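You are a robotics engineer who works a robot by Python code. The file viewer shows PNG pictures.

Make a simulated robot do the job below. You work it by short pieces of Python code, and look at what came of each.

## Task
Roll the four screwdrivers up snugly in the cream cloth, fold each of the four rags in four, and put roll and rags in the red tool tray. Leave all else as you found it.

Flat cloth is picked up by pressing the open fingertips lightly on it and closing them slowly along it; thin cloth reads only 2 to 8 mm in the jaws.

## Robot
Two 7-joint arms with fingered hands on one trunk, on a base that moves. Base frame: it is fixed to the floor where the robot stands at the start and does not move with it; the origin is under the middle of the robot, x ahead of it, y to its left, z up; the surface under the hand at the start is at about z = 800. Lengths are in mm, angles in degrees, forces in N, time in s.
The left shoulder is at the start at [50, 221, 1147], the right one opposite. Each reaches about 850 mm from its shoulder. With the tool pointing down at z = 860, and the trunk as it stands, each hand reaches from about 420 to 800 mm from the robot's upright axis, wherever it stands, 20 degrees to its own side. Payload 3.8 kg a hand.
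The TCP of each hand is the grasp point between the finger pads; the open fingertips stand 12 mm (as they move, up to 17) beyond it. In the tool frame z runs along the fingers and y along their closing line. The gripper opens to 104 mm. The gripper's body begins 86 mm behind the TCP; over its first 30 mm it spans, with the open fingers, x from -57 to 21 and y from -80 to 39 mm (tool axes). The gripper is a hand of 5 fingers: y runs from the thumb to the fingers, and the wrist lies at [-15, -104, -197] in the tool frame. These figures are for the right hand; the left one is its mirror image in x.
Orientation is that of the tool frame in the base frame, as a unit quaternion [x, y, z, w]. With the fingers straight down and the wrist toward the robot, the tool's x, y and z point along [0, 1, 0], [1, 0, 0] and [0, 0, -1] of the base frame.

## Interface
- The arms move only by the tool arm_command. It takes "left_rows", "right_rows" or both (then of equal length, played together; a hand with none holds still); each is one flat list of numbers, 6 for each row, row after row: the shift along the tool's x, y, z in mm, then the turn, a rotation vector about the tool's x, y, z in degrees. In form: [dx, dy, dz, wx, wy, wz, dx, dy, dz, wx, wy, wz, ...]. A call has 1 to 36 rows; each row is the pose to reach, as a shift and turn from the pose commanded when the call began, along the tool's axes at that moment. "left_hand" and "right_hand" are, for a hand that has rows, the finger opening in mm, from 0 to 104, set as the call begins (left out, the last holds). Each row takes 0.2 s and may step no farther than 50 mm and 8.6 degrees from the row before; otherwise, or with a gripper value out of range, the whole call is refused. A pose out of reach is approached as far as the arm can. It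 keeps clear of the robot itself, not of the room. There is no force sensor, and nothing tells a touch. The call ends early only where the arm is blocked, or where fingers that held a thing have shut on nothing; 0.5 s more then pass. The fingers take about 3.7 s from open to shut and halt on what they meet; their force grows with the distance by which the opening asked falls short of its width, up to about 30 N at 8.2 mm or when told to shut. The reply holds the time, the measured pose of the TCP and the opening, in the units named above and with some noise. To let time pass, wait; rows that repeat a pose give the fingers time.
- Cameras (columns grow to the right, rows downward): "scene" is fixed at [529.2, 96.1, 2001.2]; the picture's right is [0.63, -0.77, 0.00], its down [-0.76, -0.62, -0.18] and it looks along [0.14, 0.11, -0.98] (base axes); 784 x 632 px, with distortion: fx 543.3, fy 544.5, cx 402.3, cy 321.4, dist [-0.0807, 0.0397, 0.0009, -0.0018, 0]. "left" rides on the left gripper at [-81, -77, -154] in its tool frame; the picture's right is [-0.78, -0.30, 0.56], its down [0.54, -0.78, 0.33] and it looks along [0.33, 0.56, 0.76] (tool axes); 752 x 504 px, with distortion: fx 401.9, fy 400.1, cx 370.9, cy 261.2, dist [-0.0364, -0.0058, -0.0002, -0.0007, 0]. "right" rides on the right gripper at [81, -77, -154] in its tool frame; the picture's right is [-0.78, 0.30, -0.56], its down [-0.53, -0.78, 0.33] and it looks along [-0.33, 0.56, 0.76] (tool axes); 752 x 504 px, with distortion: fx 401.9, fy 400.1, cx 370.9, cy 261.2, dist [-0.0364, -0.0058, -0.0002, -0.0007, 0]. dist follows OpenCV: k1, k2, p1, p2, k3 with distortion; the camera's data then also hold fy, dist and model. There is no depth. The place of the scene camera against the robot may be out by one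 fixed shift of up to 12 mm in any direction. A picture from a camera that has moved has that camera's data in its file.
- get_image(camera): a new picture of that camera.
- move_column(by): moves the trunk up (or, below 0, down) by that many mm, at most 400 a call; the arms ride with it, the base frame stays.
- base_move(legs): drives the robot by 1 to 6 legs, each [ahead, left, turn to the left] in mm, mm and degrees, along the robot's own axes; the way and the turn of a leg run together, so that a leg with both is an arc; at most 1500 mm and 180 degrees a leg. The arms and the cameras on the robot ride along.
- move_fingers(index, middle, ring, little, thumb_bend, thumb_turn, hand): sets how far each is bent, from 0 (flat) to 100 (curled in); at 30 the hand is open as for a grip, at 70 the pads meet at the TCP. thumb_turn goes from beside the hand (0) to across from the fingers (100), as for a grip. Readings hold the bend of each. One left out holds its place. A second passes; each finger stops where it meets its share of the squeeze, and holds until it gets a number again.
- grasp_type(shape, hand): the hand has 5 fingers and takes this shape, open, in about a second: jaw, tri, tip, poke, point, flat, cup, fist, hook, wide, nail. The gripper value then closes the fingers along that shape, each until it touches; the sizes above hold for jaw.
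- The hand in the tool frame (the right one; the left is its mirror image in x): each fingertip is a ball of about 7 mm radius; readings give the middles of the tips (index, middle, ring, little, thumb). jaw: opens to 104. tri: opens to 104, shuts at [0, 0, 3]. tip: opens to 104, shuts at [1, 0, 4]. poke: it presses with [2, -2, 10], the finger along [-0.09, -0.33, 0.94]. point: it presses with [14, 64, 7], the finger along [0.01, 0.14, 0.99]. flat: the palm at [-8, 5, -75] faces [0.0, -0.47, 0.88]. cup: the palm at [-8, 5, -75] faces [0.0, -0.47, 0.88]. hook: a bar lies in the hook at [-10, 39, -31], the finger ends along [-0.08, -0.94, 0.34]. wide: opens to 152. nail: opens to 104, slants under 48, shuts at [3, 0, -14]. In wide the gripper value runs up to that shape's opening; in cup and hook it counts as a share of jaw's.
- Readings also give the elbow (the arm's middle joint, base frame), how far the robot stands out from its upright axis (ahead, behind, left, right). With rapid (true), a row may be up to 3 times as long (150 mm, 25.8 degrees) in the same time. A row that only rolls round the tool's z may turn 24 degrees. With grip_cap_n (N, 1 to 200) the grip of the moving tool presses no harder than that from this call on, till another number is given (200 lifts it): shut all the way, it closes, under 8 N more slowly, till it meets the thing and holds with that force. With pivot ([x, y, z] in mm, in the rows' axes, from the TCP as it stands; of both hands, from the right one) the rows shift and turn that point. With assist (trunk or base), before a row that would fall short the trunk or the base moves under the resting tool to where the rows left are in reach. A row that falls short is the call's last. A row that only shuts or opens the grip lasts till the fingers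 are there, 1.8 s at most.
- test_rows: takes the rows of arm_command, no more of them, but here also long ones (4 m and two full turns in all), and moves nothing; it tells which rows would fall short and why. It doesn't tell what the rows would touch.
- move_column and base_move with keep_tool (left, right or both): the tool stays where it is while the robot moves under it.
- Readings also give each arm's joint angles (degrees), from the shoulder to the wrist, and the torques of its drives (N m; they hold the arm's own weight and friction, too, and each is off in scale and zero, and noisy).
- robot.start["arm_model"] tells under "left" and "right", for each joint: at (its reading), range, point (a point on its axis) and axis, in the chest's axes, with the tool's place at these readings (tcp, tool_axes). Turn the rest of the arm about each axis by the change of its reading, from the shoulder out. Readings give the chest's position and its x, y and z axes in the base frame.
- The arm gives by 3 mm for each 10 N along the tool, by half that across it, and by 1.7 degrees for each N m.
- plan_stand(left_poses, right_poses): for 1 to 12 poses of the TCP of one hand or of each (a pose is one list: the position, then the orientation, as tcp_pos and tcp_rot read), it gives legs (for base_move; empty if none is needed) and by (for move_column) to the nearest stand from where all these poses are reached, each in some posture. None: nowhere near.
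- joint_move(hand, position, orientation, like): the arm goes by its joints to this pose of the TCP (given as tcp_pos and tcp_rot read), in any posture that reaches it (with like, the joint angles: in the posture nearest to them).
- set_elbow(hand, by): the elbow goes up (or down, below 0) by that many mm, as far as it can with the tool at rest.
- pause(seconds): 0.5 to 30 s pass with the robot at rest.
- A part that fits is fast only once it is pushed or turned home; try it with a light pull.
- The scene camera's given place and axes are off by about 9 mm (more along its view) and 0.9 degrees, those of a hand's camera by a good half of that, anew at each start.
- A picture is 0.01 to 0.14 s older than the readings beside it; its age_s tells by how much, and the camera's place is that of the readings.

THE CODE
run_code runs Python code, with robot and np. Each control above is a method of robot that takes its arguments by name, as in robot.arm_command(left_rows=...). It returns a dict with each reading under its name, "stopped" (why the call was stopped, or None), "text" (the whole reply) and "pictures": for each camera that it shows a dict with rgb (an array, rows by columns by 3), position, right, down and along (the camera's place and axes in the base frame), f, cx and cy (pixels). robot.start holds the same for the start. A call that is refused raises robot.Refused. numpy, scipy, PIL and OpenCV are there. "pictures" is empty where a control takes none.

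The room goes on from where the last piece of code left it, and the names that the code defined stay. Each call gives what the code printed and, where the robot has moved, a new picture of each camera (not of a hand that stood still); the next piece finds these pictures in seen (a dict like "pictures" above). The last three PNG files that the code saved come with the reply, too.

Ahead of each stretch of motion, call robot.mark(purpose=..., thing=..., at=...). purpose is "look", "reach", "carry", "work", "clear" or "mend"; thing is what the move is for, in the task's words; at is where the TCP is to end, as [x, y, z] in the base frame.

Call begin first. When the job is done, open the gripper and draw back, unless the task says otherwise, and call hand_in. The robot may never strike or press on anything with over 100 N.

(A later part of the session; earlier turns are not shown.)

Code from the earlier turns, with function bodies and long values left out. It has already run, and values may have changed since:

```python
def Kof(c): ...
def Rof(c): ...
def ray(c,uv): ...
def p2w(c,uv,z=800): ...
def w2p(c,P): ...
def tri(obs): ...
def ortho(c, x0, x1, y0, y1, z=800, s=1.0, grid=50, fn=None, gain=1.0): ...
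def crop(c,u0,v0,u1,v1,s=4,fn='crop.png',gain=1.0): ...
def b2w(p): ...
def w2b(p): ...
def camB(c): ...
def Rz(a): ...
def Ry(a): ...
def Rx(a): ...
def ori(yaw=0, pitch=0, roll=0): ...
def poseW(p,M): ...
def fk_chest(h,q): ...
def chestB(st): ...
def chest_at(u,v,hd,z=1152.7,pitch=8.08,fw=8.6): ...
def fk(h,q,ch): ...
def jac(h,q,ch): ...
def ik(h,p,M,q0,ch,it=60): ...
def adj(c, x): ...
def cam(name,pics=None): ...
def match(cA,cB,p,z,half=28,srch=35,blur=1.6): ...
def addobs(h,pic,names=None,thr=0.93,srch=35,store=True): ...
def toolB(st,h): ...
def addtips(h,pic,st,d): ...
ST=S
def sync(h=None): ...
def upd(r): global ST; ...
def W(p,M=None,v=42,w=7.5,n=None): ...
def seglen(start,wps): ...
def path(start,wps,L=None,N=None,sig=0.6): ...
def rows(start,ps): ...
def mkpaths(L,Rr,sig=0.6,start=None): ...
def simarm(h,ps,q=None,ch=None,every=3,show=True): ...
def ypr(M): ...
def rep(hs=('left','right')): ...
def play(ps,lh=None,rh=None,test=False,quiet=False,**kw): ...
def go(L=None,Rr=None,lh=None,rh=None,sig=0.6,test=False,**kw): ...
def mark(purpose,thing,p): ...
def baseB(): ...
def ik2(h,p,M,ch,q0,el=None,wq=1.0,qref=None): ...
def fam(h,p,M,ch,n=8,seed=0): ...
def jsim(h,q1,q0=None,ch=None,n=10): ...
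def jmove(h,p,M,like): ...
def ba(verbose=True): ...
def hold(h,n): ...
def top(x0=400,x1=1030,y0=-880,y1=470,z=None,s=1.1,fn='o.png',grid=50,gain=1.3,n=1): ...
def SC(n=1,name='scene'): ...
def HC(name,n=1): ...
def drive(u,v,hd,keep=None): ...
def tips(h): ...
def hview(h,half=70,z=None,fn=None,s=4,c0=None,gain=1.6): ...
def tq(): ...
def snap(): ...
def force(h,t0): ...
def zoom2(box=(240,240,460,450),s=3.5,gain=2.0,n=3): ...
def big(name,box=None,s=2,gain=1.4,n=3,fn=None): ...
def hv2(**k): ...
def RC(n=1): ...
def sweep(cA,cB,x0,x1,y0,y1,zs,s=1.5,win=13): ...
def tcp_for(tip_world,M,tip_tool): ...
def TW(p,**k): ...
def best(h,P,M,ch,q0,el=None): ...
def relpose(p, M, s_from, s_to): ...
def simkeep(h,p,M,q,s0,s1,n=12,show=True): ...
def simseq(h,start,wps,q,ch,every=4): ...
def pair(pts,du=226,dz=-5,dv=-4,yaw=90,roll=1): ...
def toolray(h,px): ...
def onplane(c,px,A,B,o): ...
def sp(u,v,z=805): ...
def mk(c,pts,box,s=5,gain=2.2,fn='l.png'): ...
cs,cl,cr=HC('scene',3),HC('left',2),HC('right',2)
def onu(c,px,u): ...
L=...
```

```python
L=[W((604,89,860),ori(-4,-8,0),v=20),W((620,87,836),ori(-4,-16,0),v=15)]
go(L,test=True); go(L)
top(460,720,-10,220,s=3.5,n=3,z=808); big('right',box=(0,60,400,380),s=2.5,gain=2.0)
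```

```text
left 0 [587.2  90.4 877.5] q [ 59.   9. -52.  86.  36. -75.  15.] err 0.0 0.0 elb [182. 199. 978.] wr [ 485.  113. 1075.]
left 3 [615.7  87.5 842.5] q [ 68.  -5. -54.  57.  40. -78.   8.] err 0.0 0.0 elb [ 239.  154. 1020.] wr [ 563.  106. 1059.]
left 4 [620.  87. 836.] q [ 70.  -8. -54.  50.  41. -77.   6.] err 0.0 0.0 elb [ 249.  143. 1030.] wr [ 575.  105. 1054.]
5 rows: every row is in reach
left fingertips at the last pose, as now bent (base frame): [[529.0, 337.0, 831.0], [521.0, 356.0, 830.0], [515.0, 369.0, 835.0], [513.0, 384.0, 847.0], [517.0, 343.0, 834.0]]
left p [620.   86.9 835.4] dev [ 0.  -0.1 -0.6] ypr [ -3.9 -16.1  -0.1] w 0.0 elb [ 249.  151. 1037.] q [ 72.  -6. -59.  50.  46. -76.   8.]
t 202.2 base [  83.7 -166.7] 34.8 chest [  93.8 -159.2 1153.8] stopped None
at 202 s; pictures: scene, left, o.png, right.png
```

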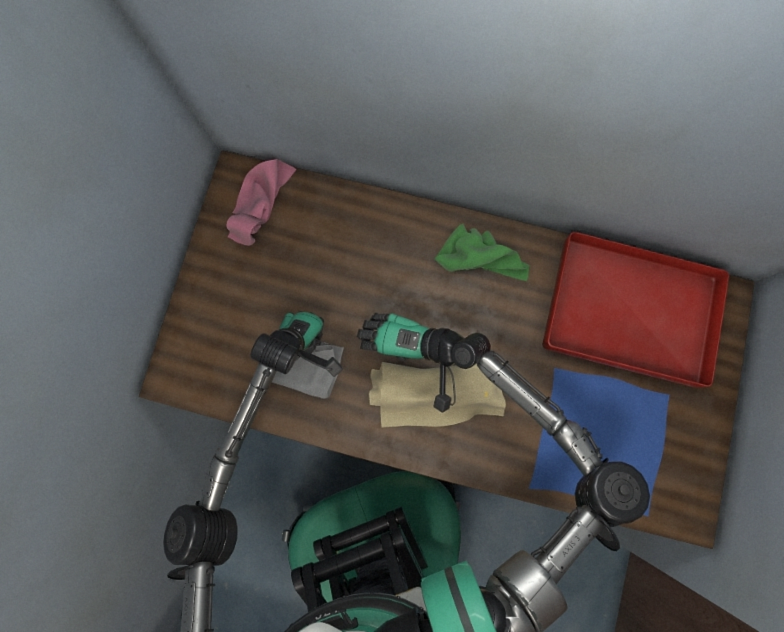

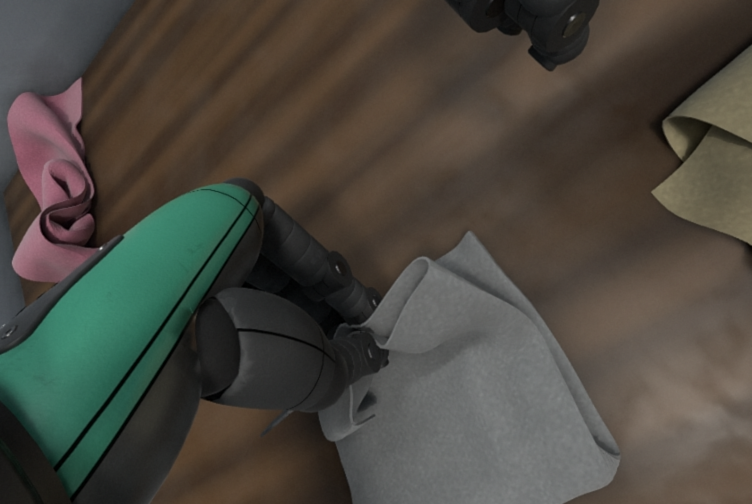

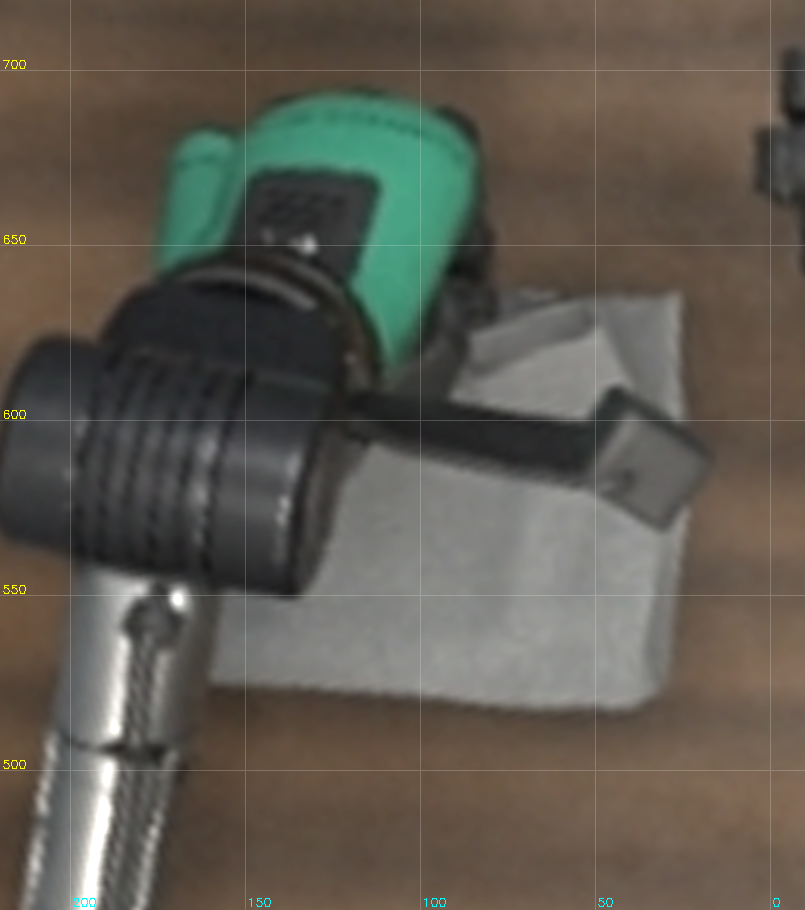

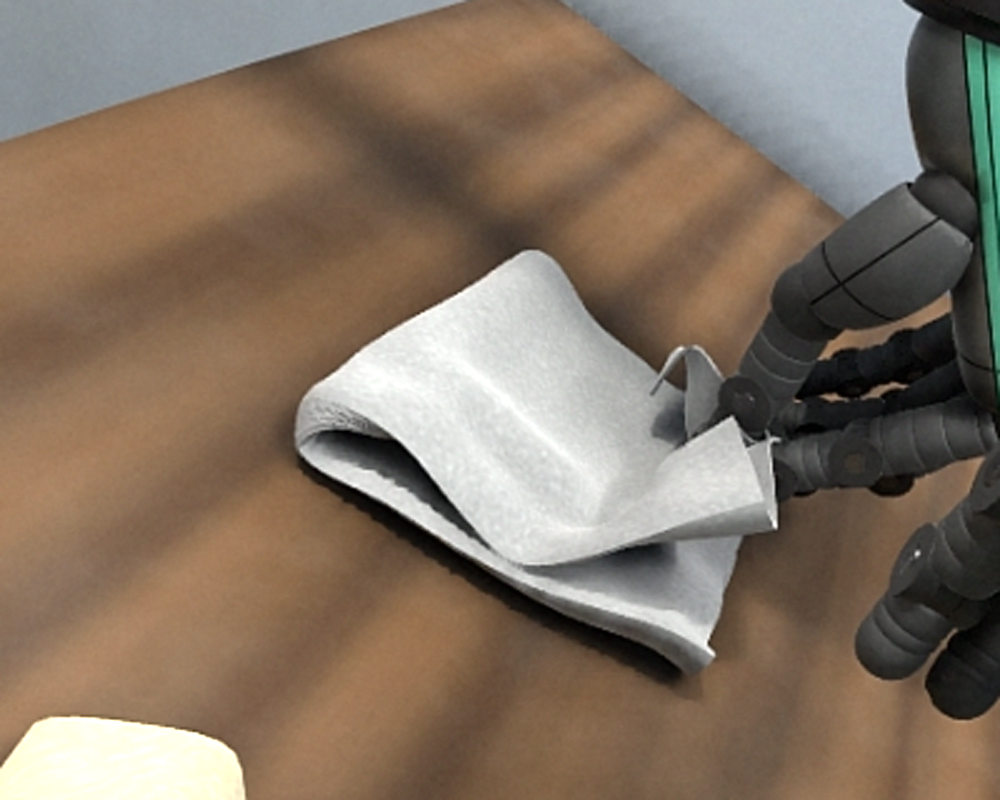

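```python
r=upd(robot.move_fingers(ring=35,little=35,hand='left')); rep(('left',)); print(ST['left_fingertips'],ST['left_bend'])
big('right',box=(100,80,400,360),s=3,gain=1.7)
```

```text
left p [620.4  86.5 835. ] dev [ 0.4 -0.5 -1. ] ypr [ -3.9 -16.1  -0.1] w 0.0 elb [ 249.  150. 1037.] q [ 72.  -6. -59.  50.  46. -76.   8.]
t 203.5 base [  83.7 -166.7] 34.8 chest [  94.  -159.4 1153.8] stopped None
[[-6.9, 3.3, 4.1], [14.4, 3.5, 5.3], [27.2, 38.7, 4.0], [44.1, 46.1, -13.3], [3.2, -6.1, 3.2]] [69.0, 70.0, 45.0, 42.0, 70.0, 100.0]
at 203 s; pictures: scene, right.png
```

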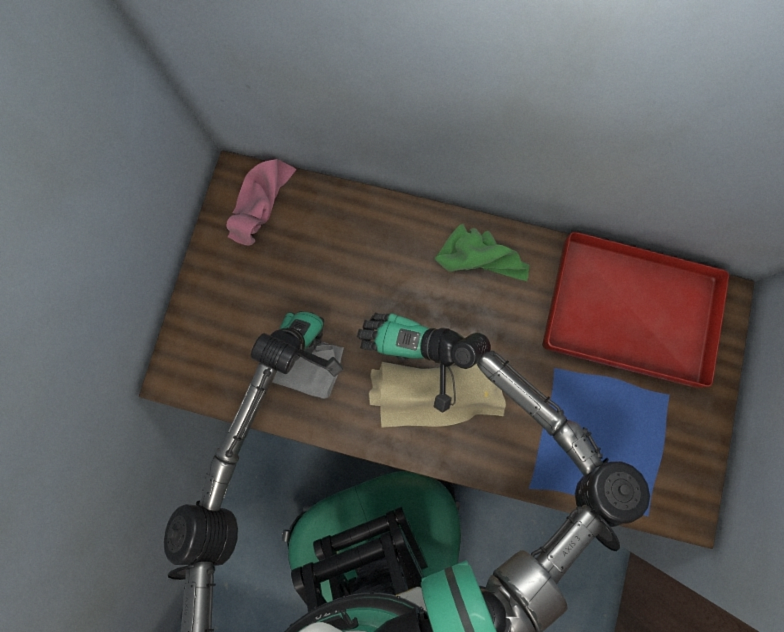

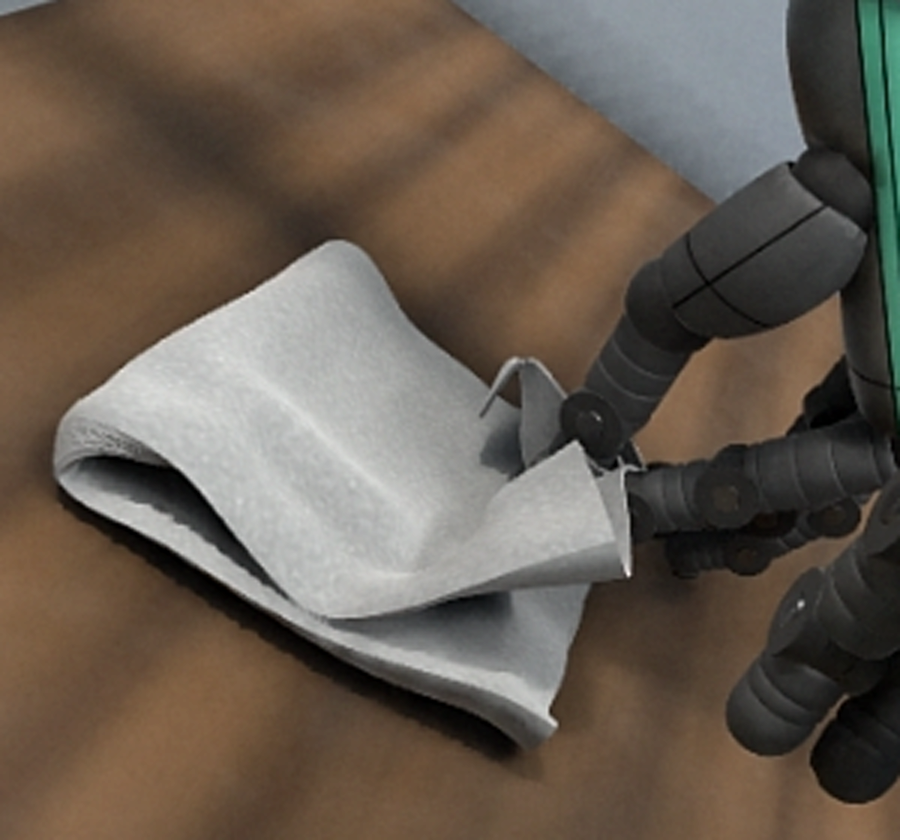

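```python
big('left',box=(220,220,640,504),s=3,gain=2.4)
```

```text
at 203 s; pictures: left.png
```

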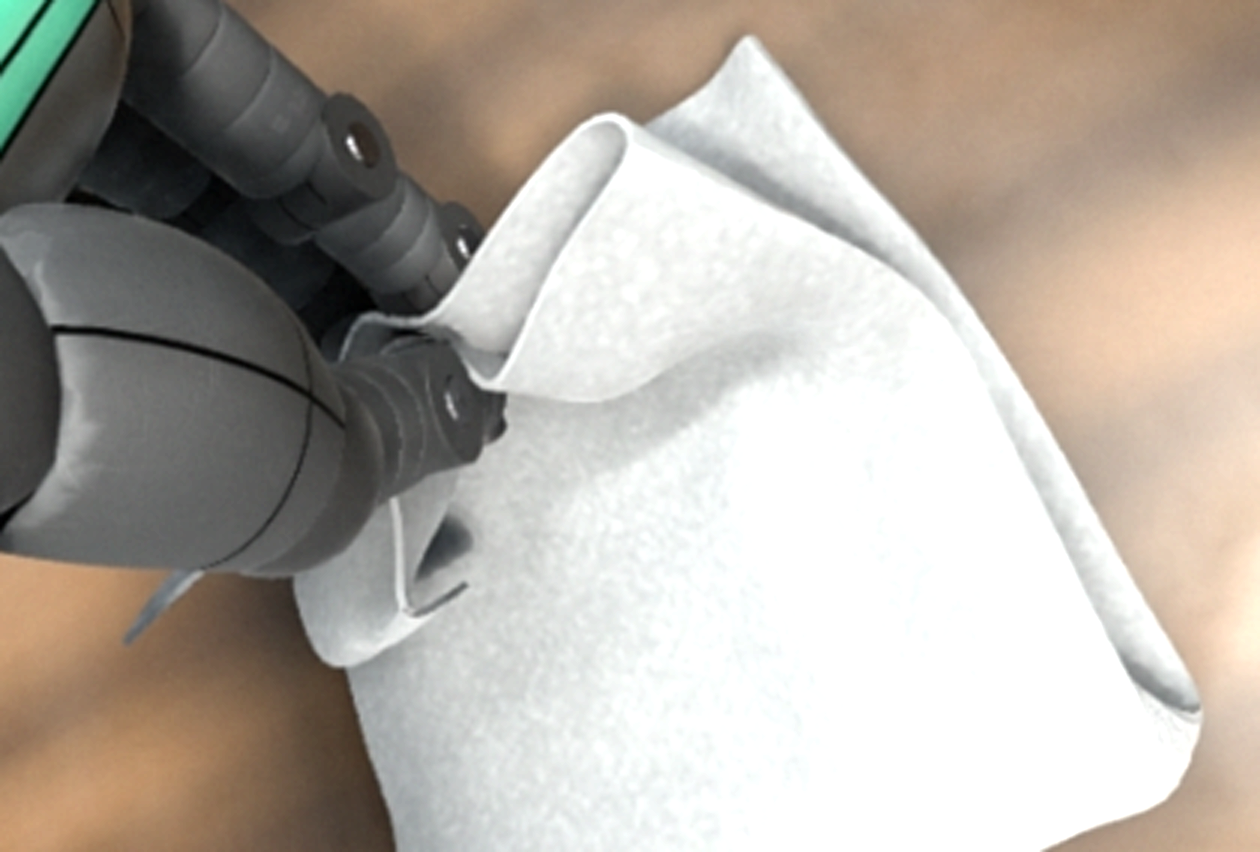

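```python
go([W((624,87,826),ori(-14,-14,0),v=12)],quiet=True)
mark('clear','grey rag',(650,90,870))
r=upd(robot.move_fingers(index=45,middle=45,hand='left'))
go([W((640,88,826),v=12),W((652,90,868),ori(-14,-6,0),v=25)])
top(460,720,-10,220,s=3.5,n=3,z=808); big('right',box=(100,80,400,360),s=3,gain=1.7)
```

```text
left p [652.5  89.5 867.2] dev [ 0.5 -0.5 -0.8] ypr [-14.1  -5.9   0. ] w 8.0 elb [ 250.  180. 1077.] q [ 82.  -1. -75.  51.  68. -60.   0.]
t 207.3 base [  83.7 -166.7] 34.8 chest [  94.1 -159.4 1153.3] stopped None
at 207 s; pictures: scene, left, o.png, right.png
```

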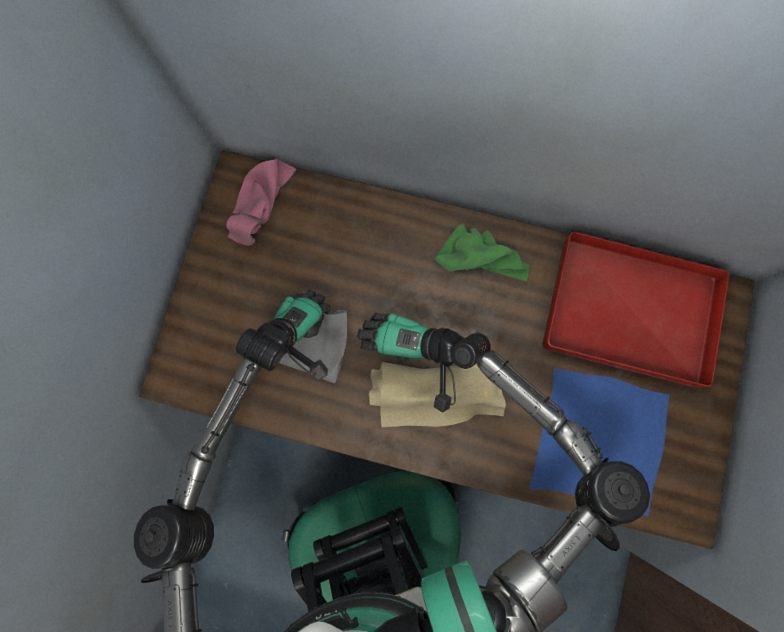

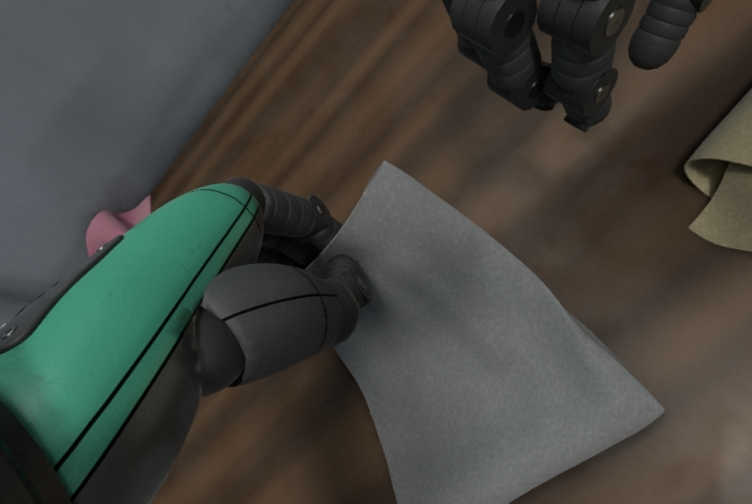

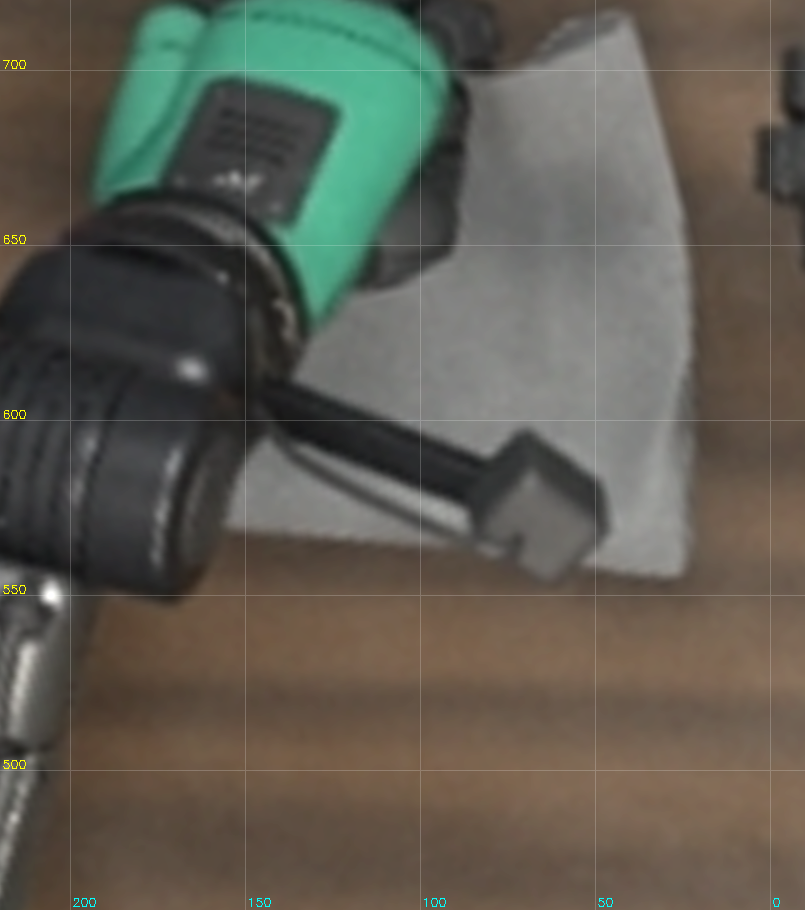

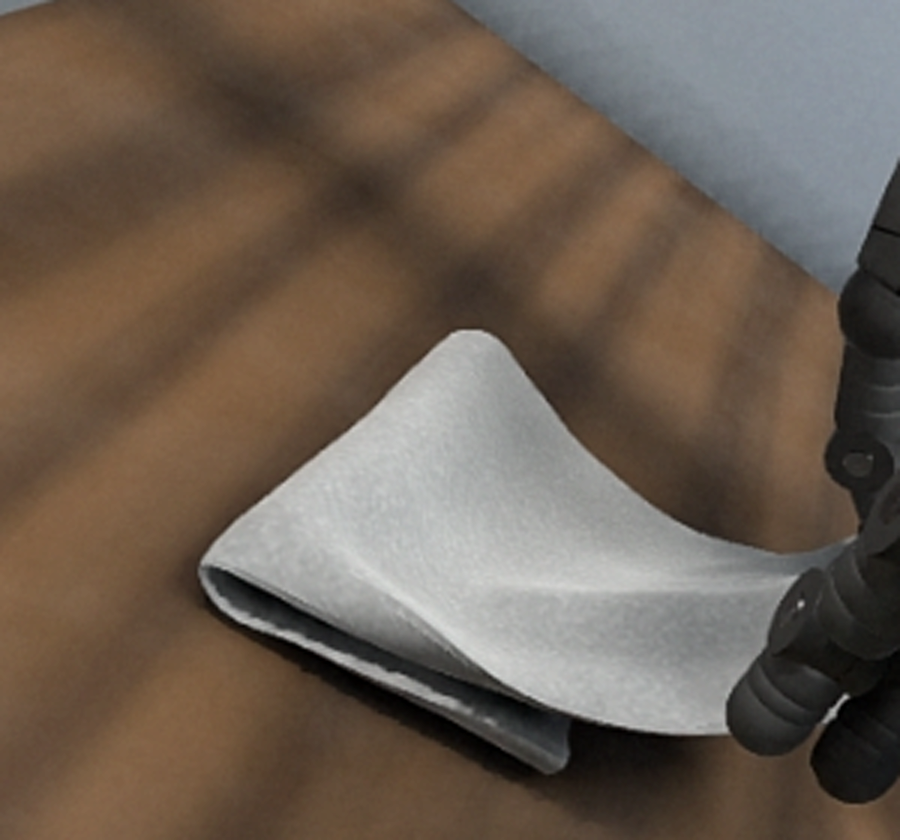

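```python
print(ST['left_fingertips'],ST['left_bend']); print(tips('left').round())
cl,cr=HC('left',2),HC('right',2)
for px in [(287,337),(167,270)]: print(p2w(cr,np.array(px,float),797).round())
big('right',box=(100,80,500,400),s=3,gain=1.9)
```

```text
[[-5.8, 41.2, 4.0], [10.2, 39.6, 4.0], [27.6, 53.1, -0.2], [42.9, 52.0, -16.8], [-5.2, 27.8, -14.6]] [44.0, 45.0, 35.0, 35.0, 94.0, 82.0]
[[690.  74. 859.]
 [693.  90. 859.]
 [710. 103. 862.]
 [715. 118. 879.]
 [680.  77. 879.]]
[643.  25. 797.]
[554.  25. 797.]
at 207 s; pictures: right.png
```

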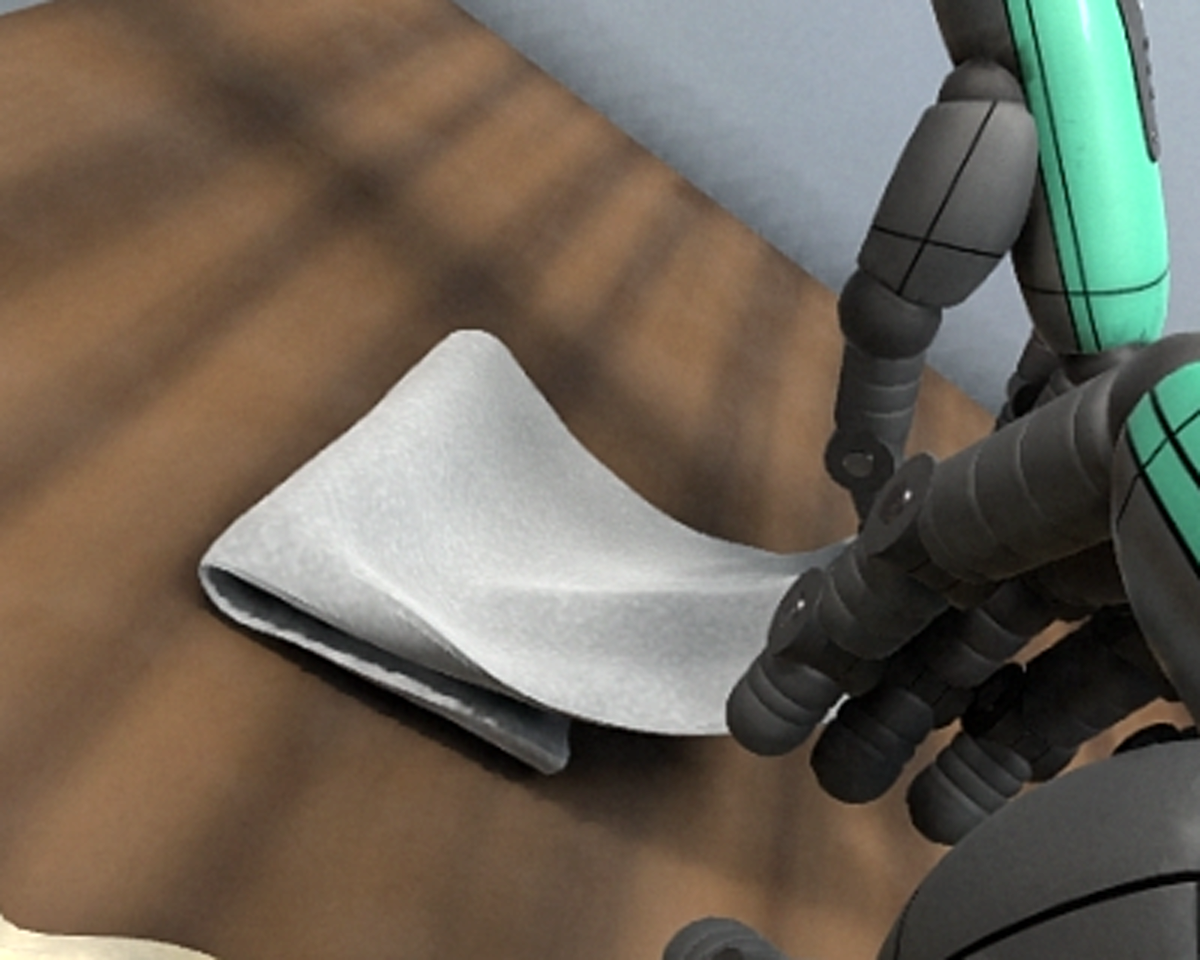

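```python
mark('mend','grey rag',(592,90,822))
off=(-5,34,-6)
def PW(p,M,v): return W(tcp_for(p,M,off),M,v=v)
L=[PW((635,82,918),ori(-8,0,0),30),PW((565,87,938),ori(-4,8,0),30),PW((525,90,915),ori(-3,10,0),25),PW((578,86,888),ori(-4,2,0),28),PW((612,83,855),ori(-4,-6,0),22),PW((626,82,836),ori(-4,-8,0),15)]
go(L)
top(460,720,-10,220,s=3.5,n=3,z=808); big('right',box=(60,80,400,380),s=3,gain=1.7); print(tips('left').round())
```

```text
left p [592.1  88.7 833.9] dev [ 0.2 -0.7 -0.9] ypr [-4.1 -8.  -0.3] w 8.0 elb [ 208.  225. 1048.] q [ 77.  11. -78.  74.  57. -64.  24.]
t 210.3 base [  83.7 -166.7] 34.8 chest [  93.9 -159.3 1153.1] stopped None
[[632.  80. 824.]
 [631.  96. 824.]
 [647. 113. 827.]
 [649. 128. 843.]
 [621.  82. 845.]]
at 210 s; pictures: scene, left, o.png, right.png
```

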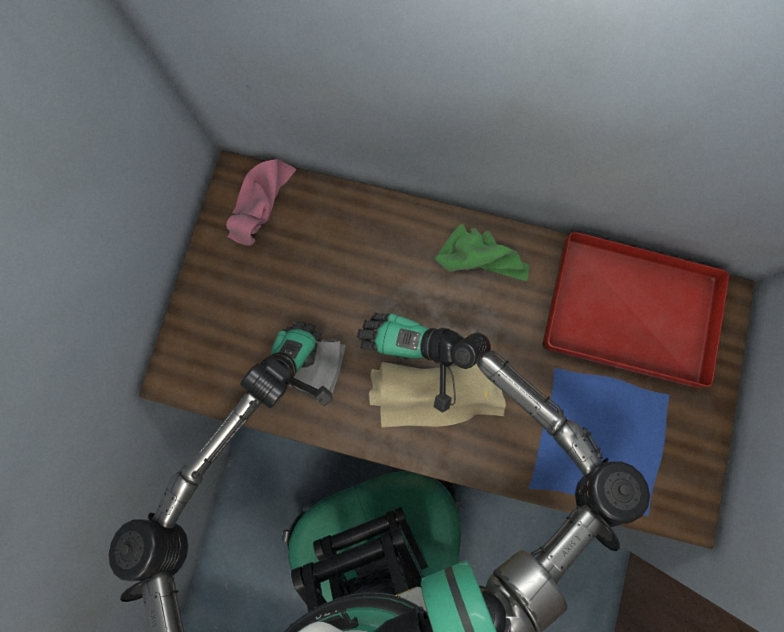

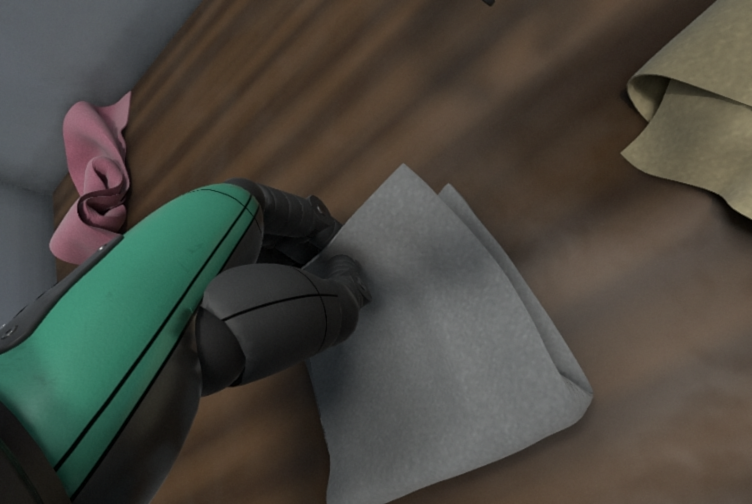

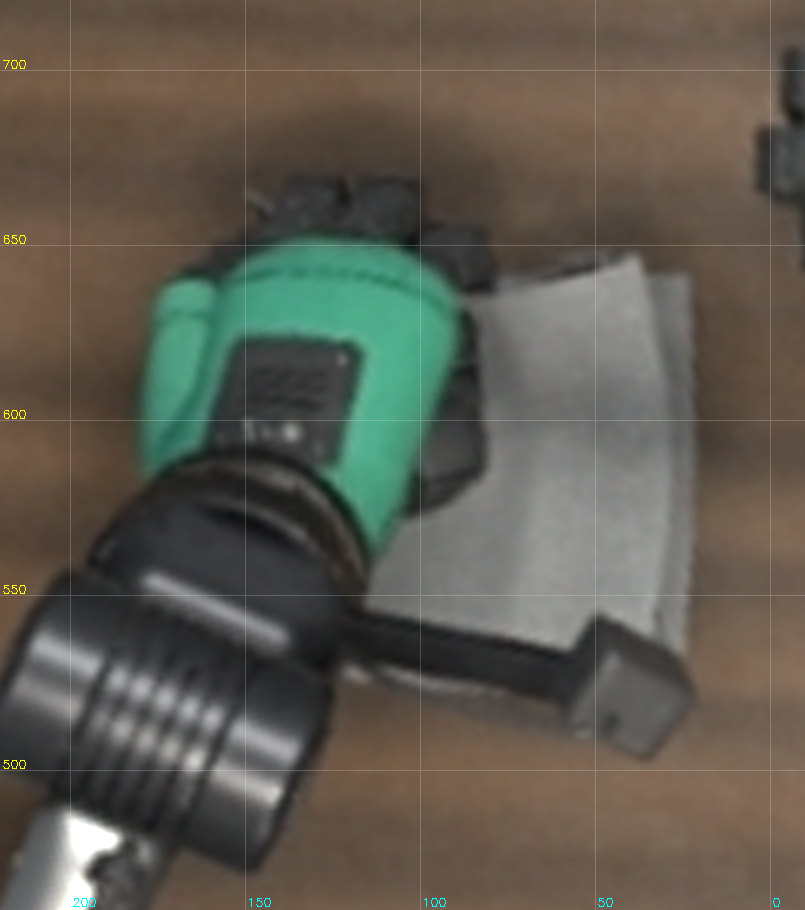

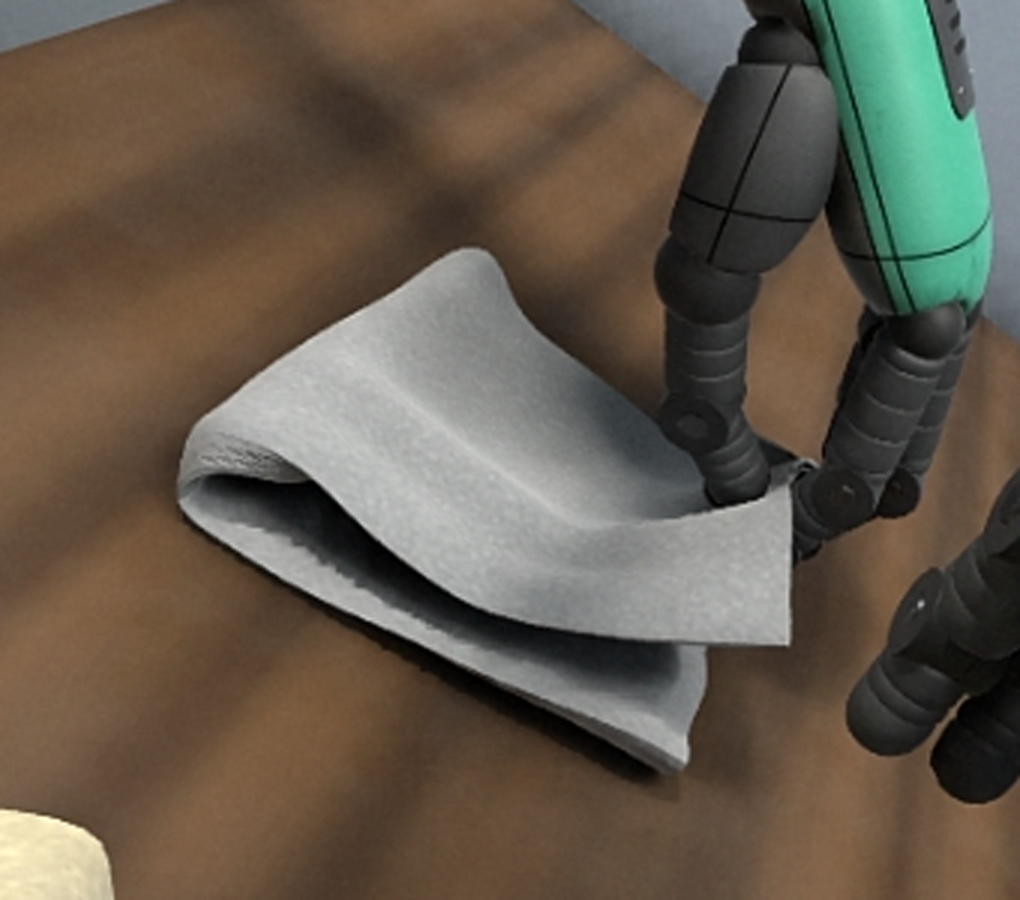

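```python
mark('clear','grey rag',(650,130,900))
go([W((587,87,831),n=3),W((606,87,832),v=12),W((640,125,895),ori(0,0,0),v=30)],lh=80)
top(460,720,-10,220,s=3.5,n=3,z=808); big('right',box=(60,80,400,380),s=3,gain=1.7)
```

```text
left p [640.9 124.9 894.6] dev [ 0.9 -0.1 -0.4] ypr [-0. -0.  0.] w 79.5 elb [ 218.  224. 1073.] q [ 82.  10. -75.  68.  57. -60.  23.]
t 212.5 base [  83.7 -166.7] 34.8 chest [  93.9 -159.3 1153.6] stopped None
at 213 s; pictures: scene, left, o.png, right.png
```

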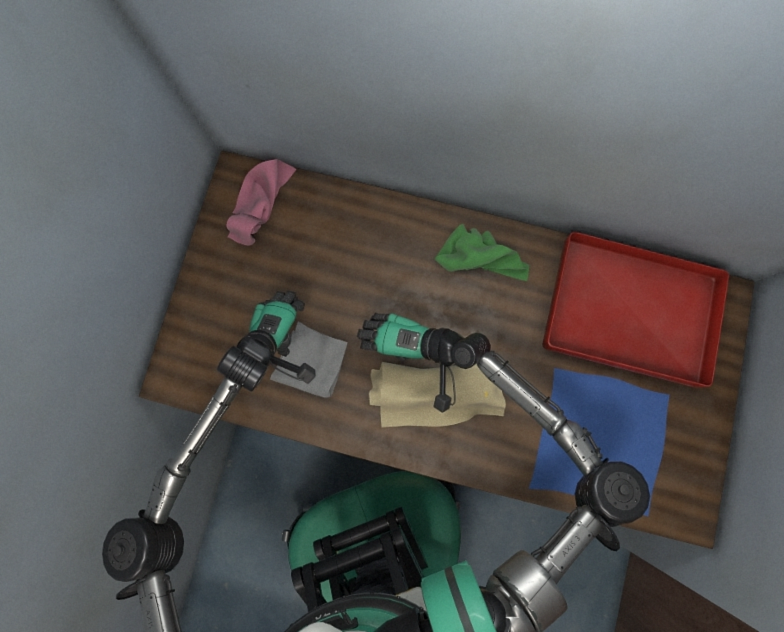

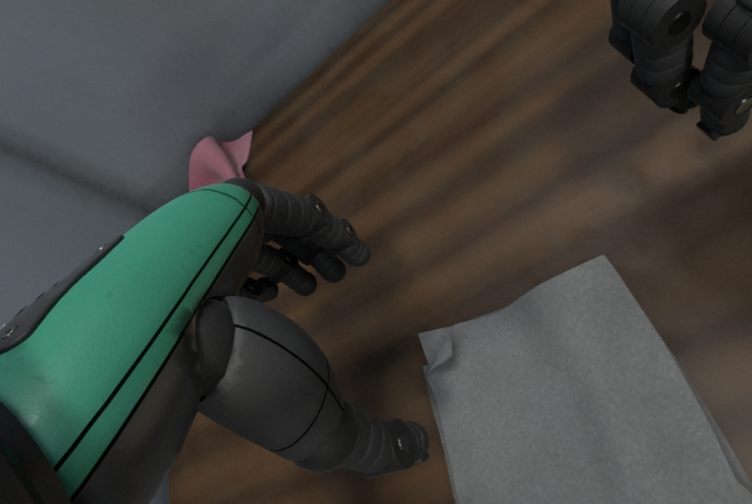

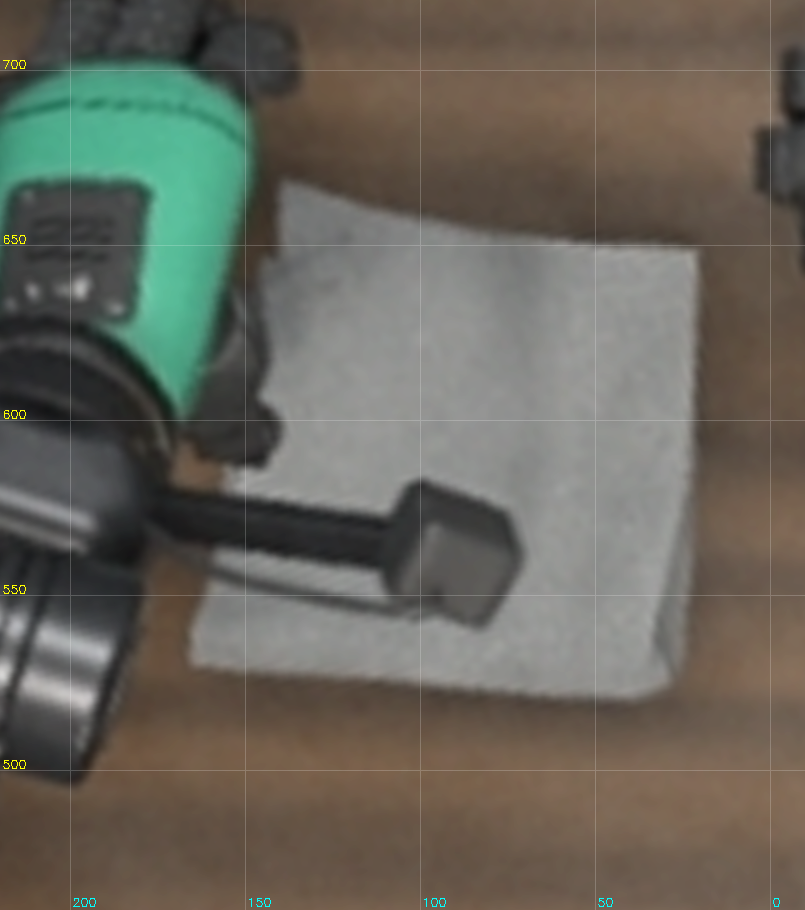

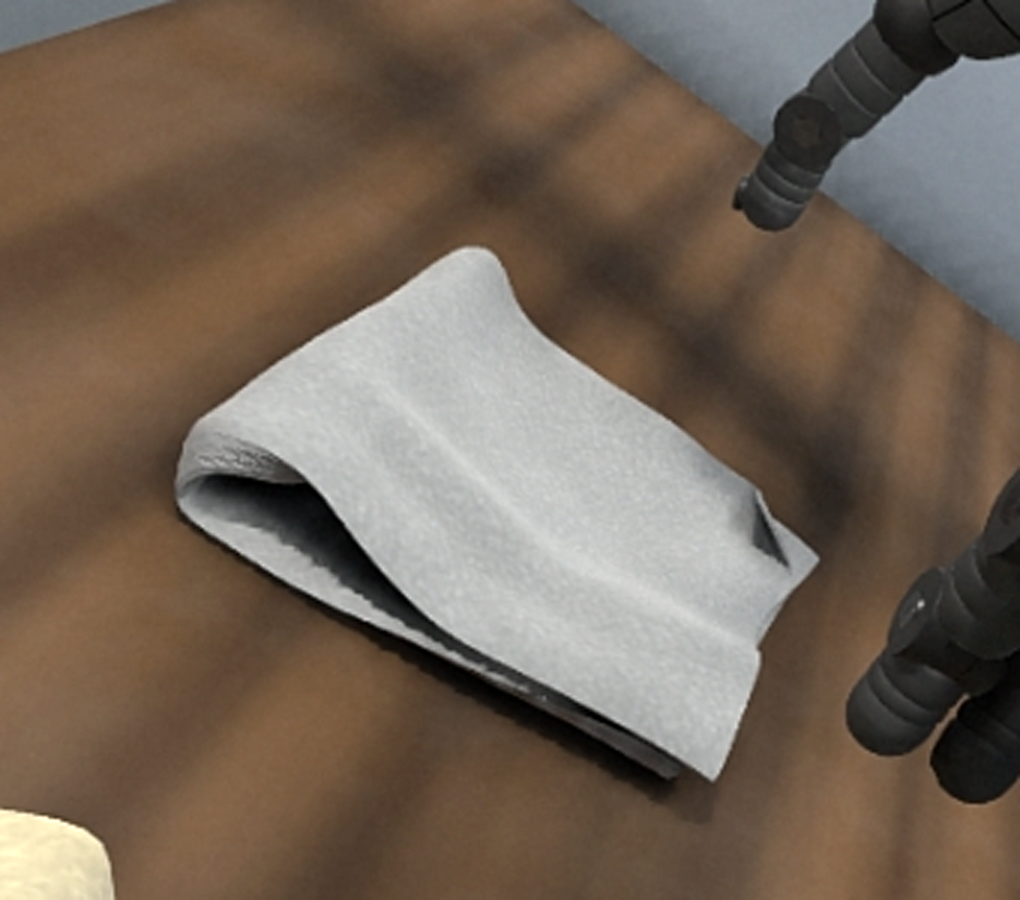

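```python
cs,cl,cr=HC('scene',4),HC('left',3),HC('right',3)
mk(cl,[],(390,290,520,410),s=6,gain=2.2,fn='l.png')
for px in [(452,358),(455,325),(430,372),(419,333)]: print(px,p2w(cl,np.array(px,float),810).round(),p2w(cl,np.array(px,float),825).round())
top(780,1050,200,420,s=4,n=6,z=815,gain=1.5,fn='t.png')
```

```text
(452, 358) [640. 121. 810.] [635. 116. 825.]
(455, 325) [657. 110. 810.] [652. 106. 825.]
(430, 372) [639. 138. 810.] [634. 132. 825.]
(419, 333) [665. 135. 810.] [659. 129. 825.]
at 213 s; pictures: l.png, t.png
```

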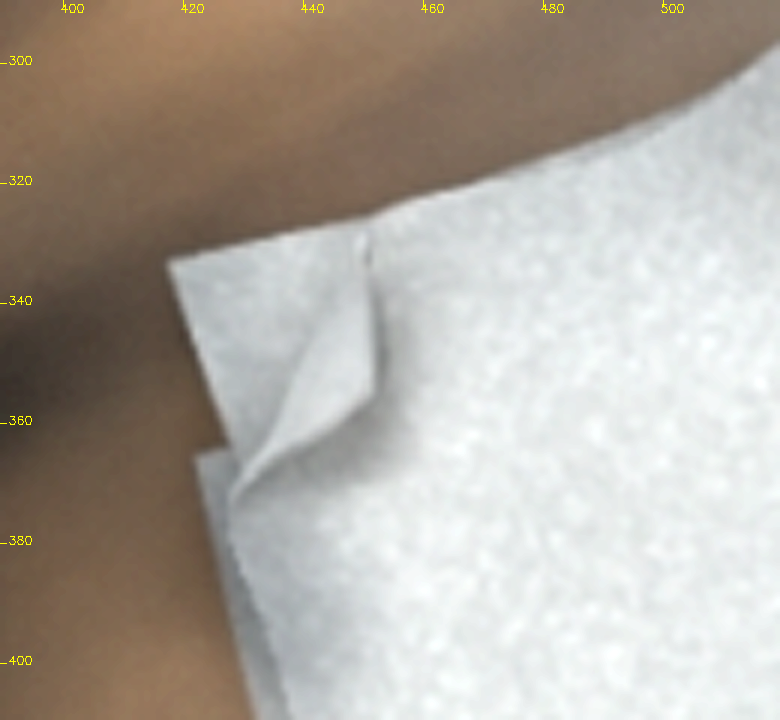

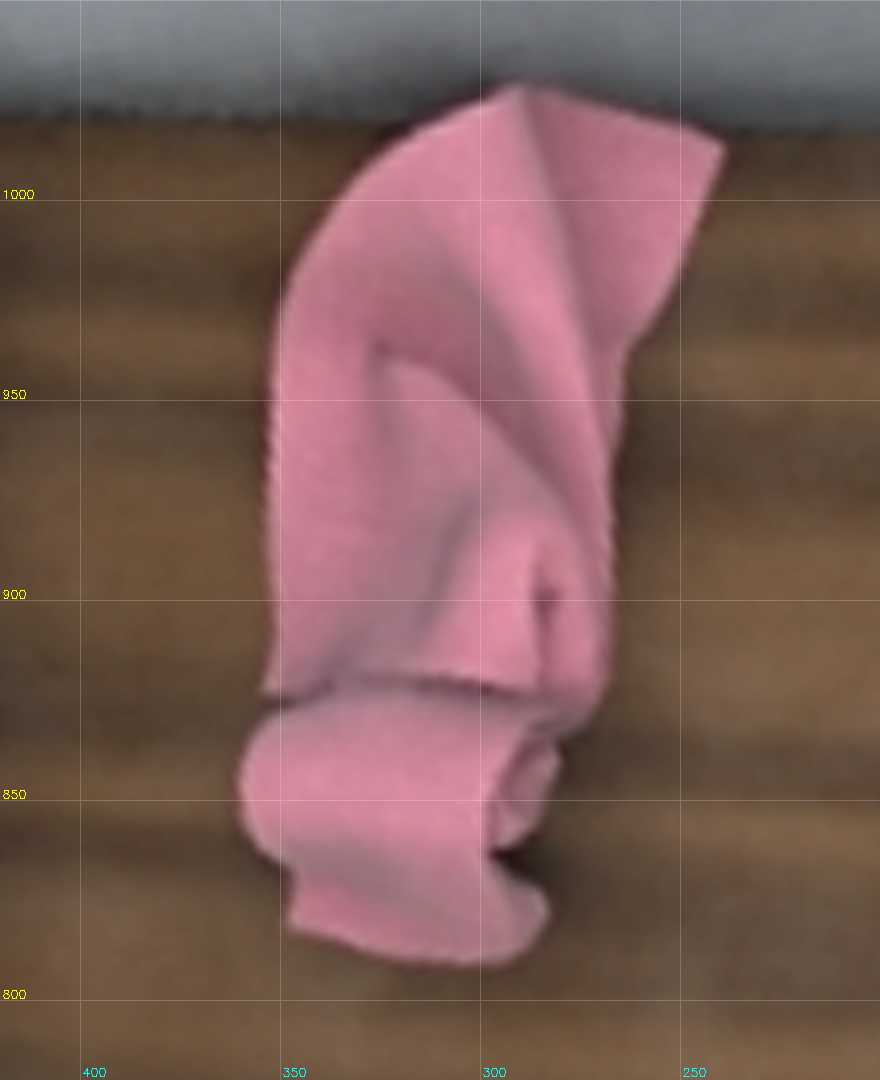

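```python
M=ori(20,15,0); th=(0,-27,3)
def TW(p,M,v,th=th): return W(tcp_for(p,M,th),M,v=v)
mark('work','grey rag',(690,145,830))
go([TW((610,100,845),M,30),TW((618,103,820),M,15),TW((662,134,819),M,15),TW((660,132,850),M,25)],lh=40,quiet=True)
M=ori(-3,15,0)
mark('carry','grey rag',(725,92,820))
go([TW((540,98,858),M,42),TW((506,93,845),M,25),TW((506,93,810),M,15)])
top(460,720,-10,220,s=3.5,n=3,z=808); big('right',box=(60,80,400,380),s=3,gain=1.7); print(tips('left').round())
```

```text
left p [531.2  91.3 819.6] dev [-0.  -0.4 -0.3] ypr [-3.2 15.2  0. ] w 39.2 elb [ 102.  287. 1017.] q [ 67.  34. -83. 106.  25. -46.  50.]
t 217.1 base [  83.7 -166.7] 34.8 chest [  93.8 -159.2 1152.8] stopped None
[[558.  83. 823.]
 [559. 101. 823.]
 [559. 118. 827.]
 [559. 132. 839.]
 [506.  92. 810.]]
at 217 s; pictures: scene, left, o.png, right.png
```

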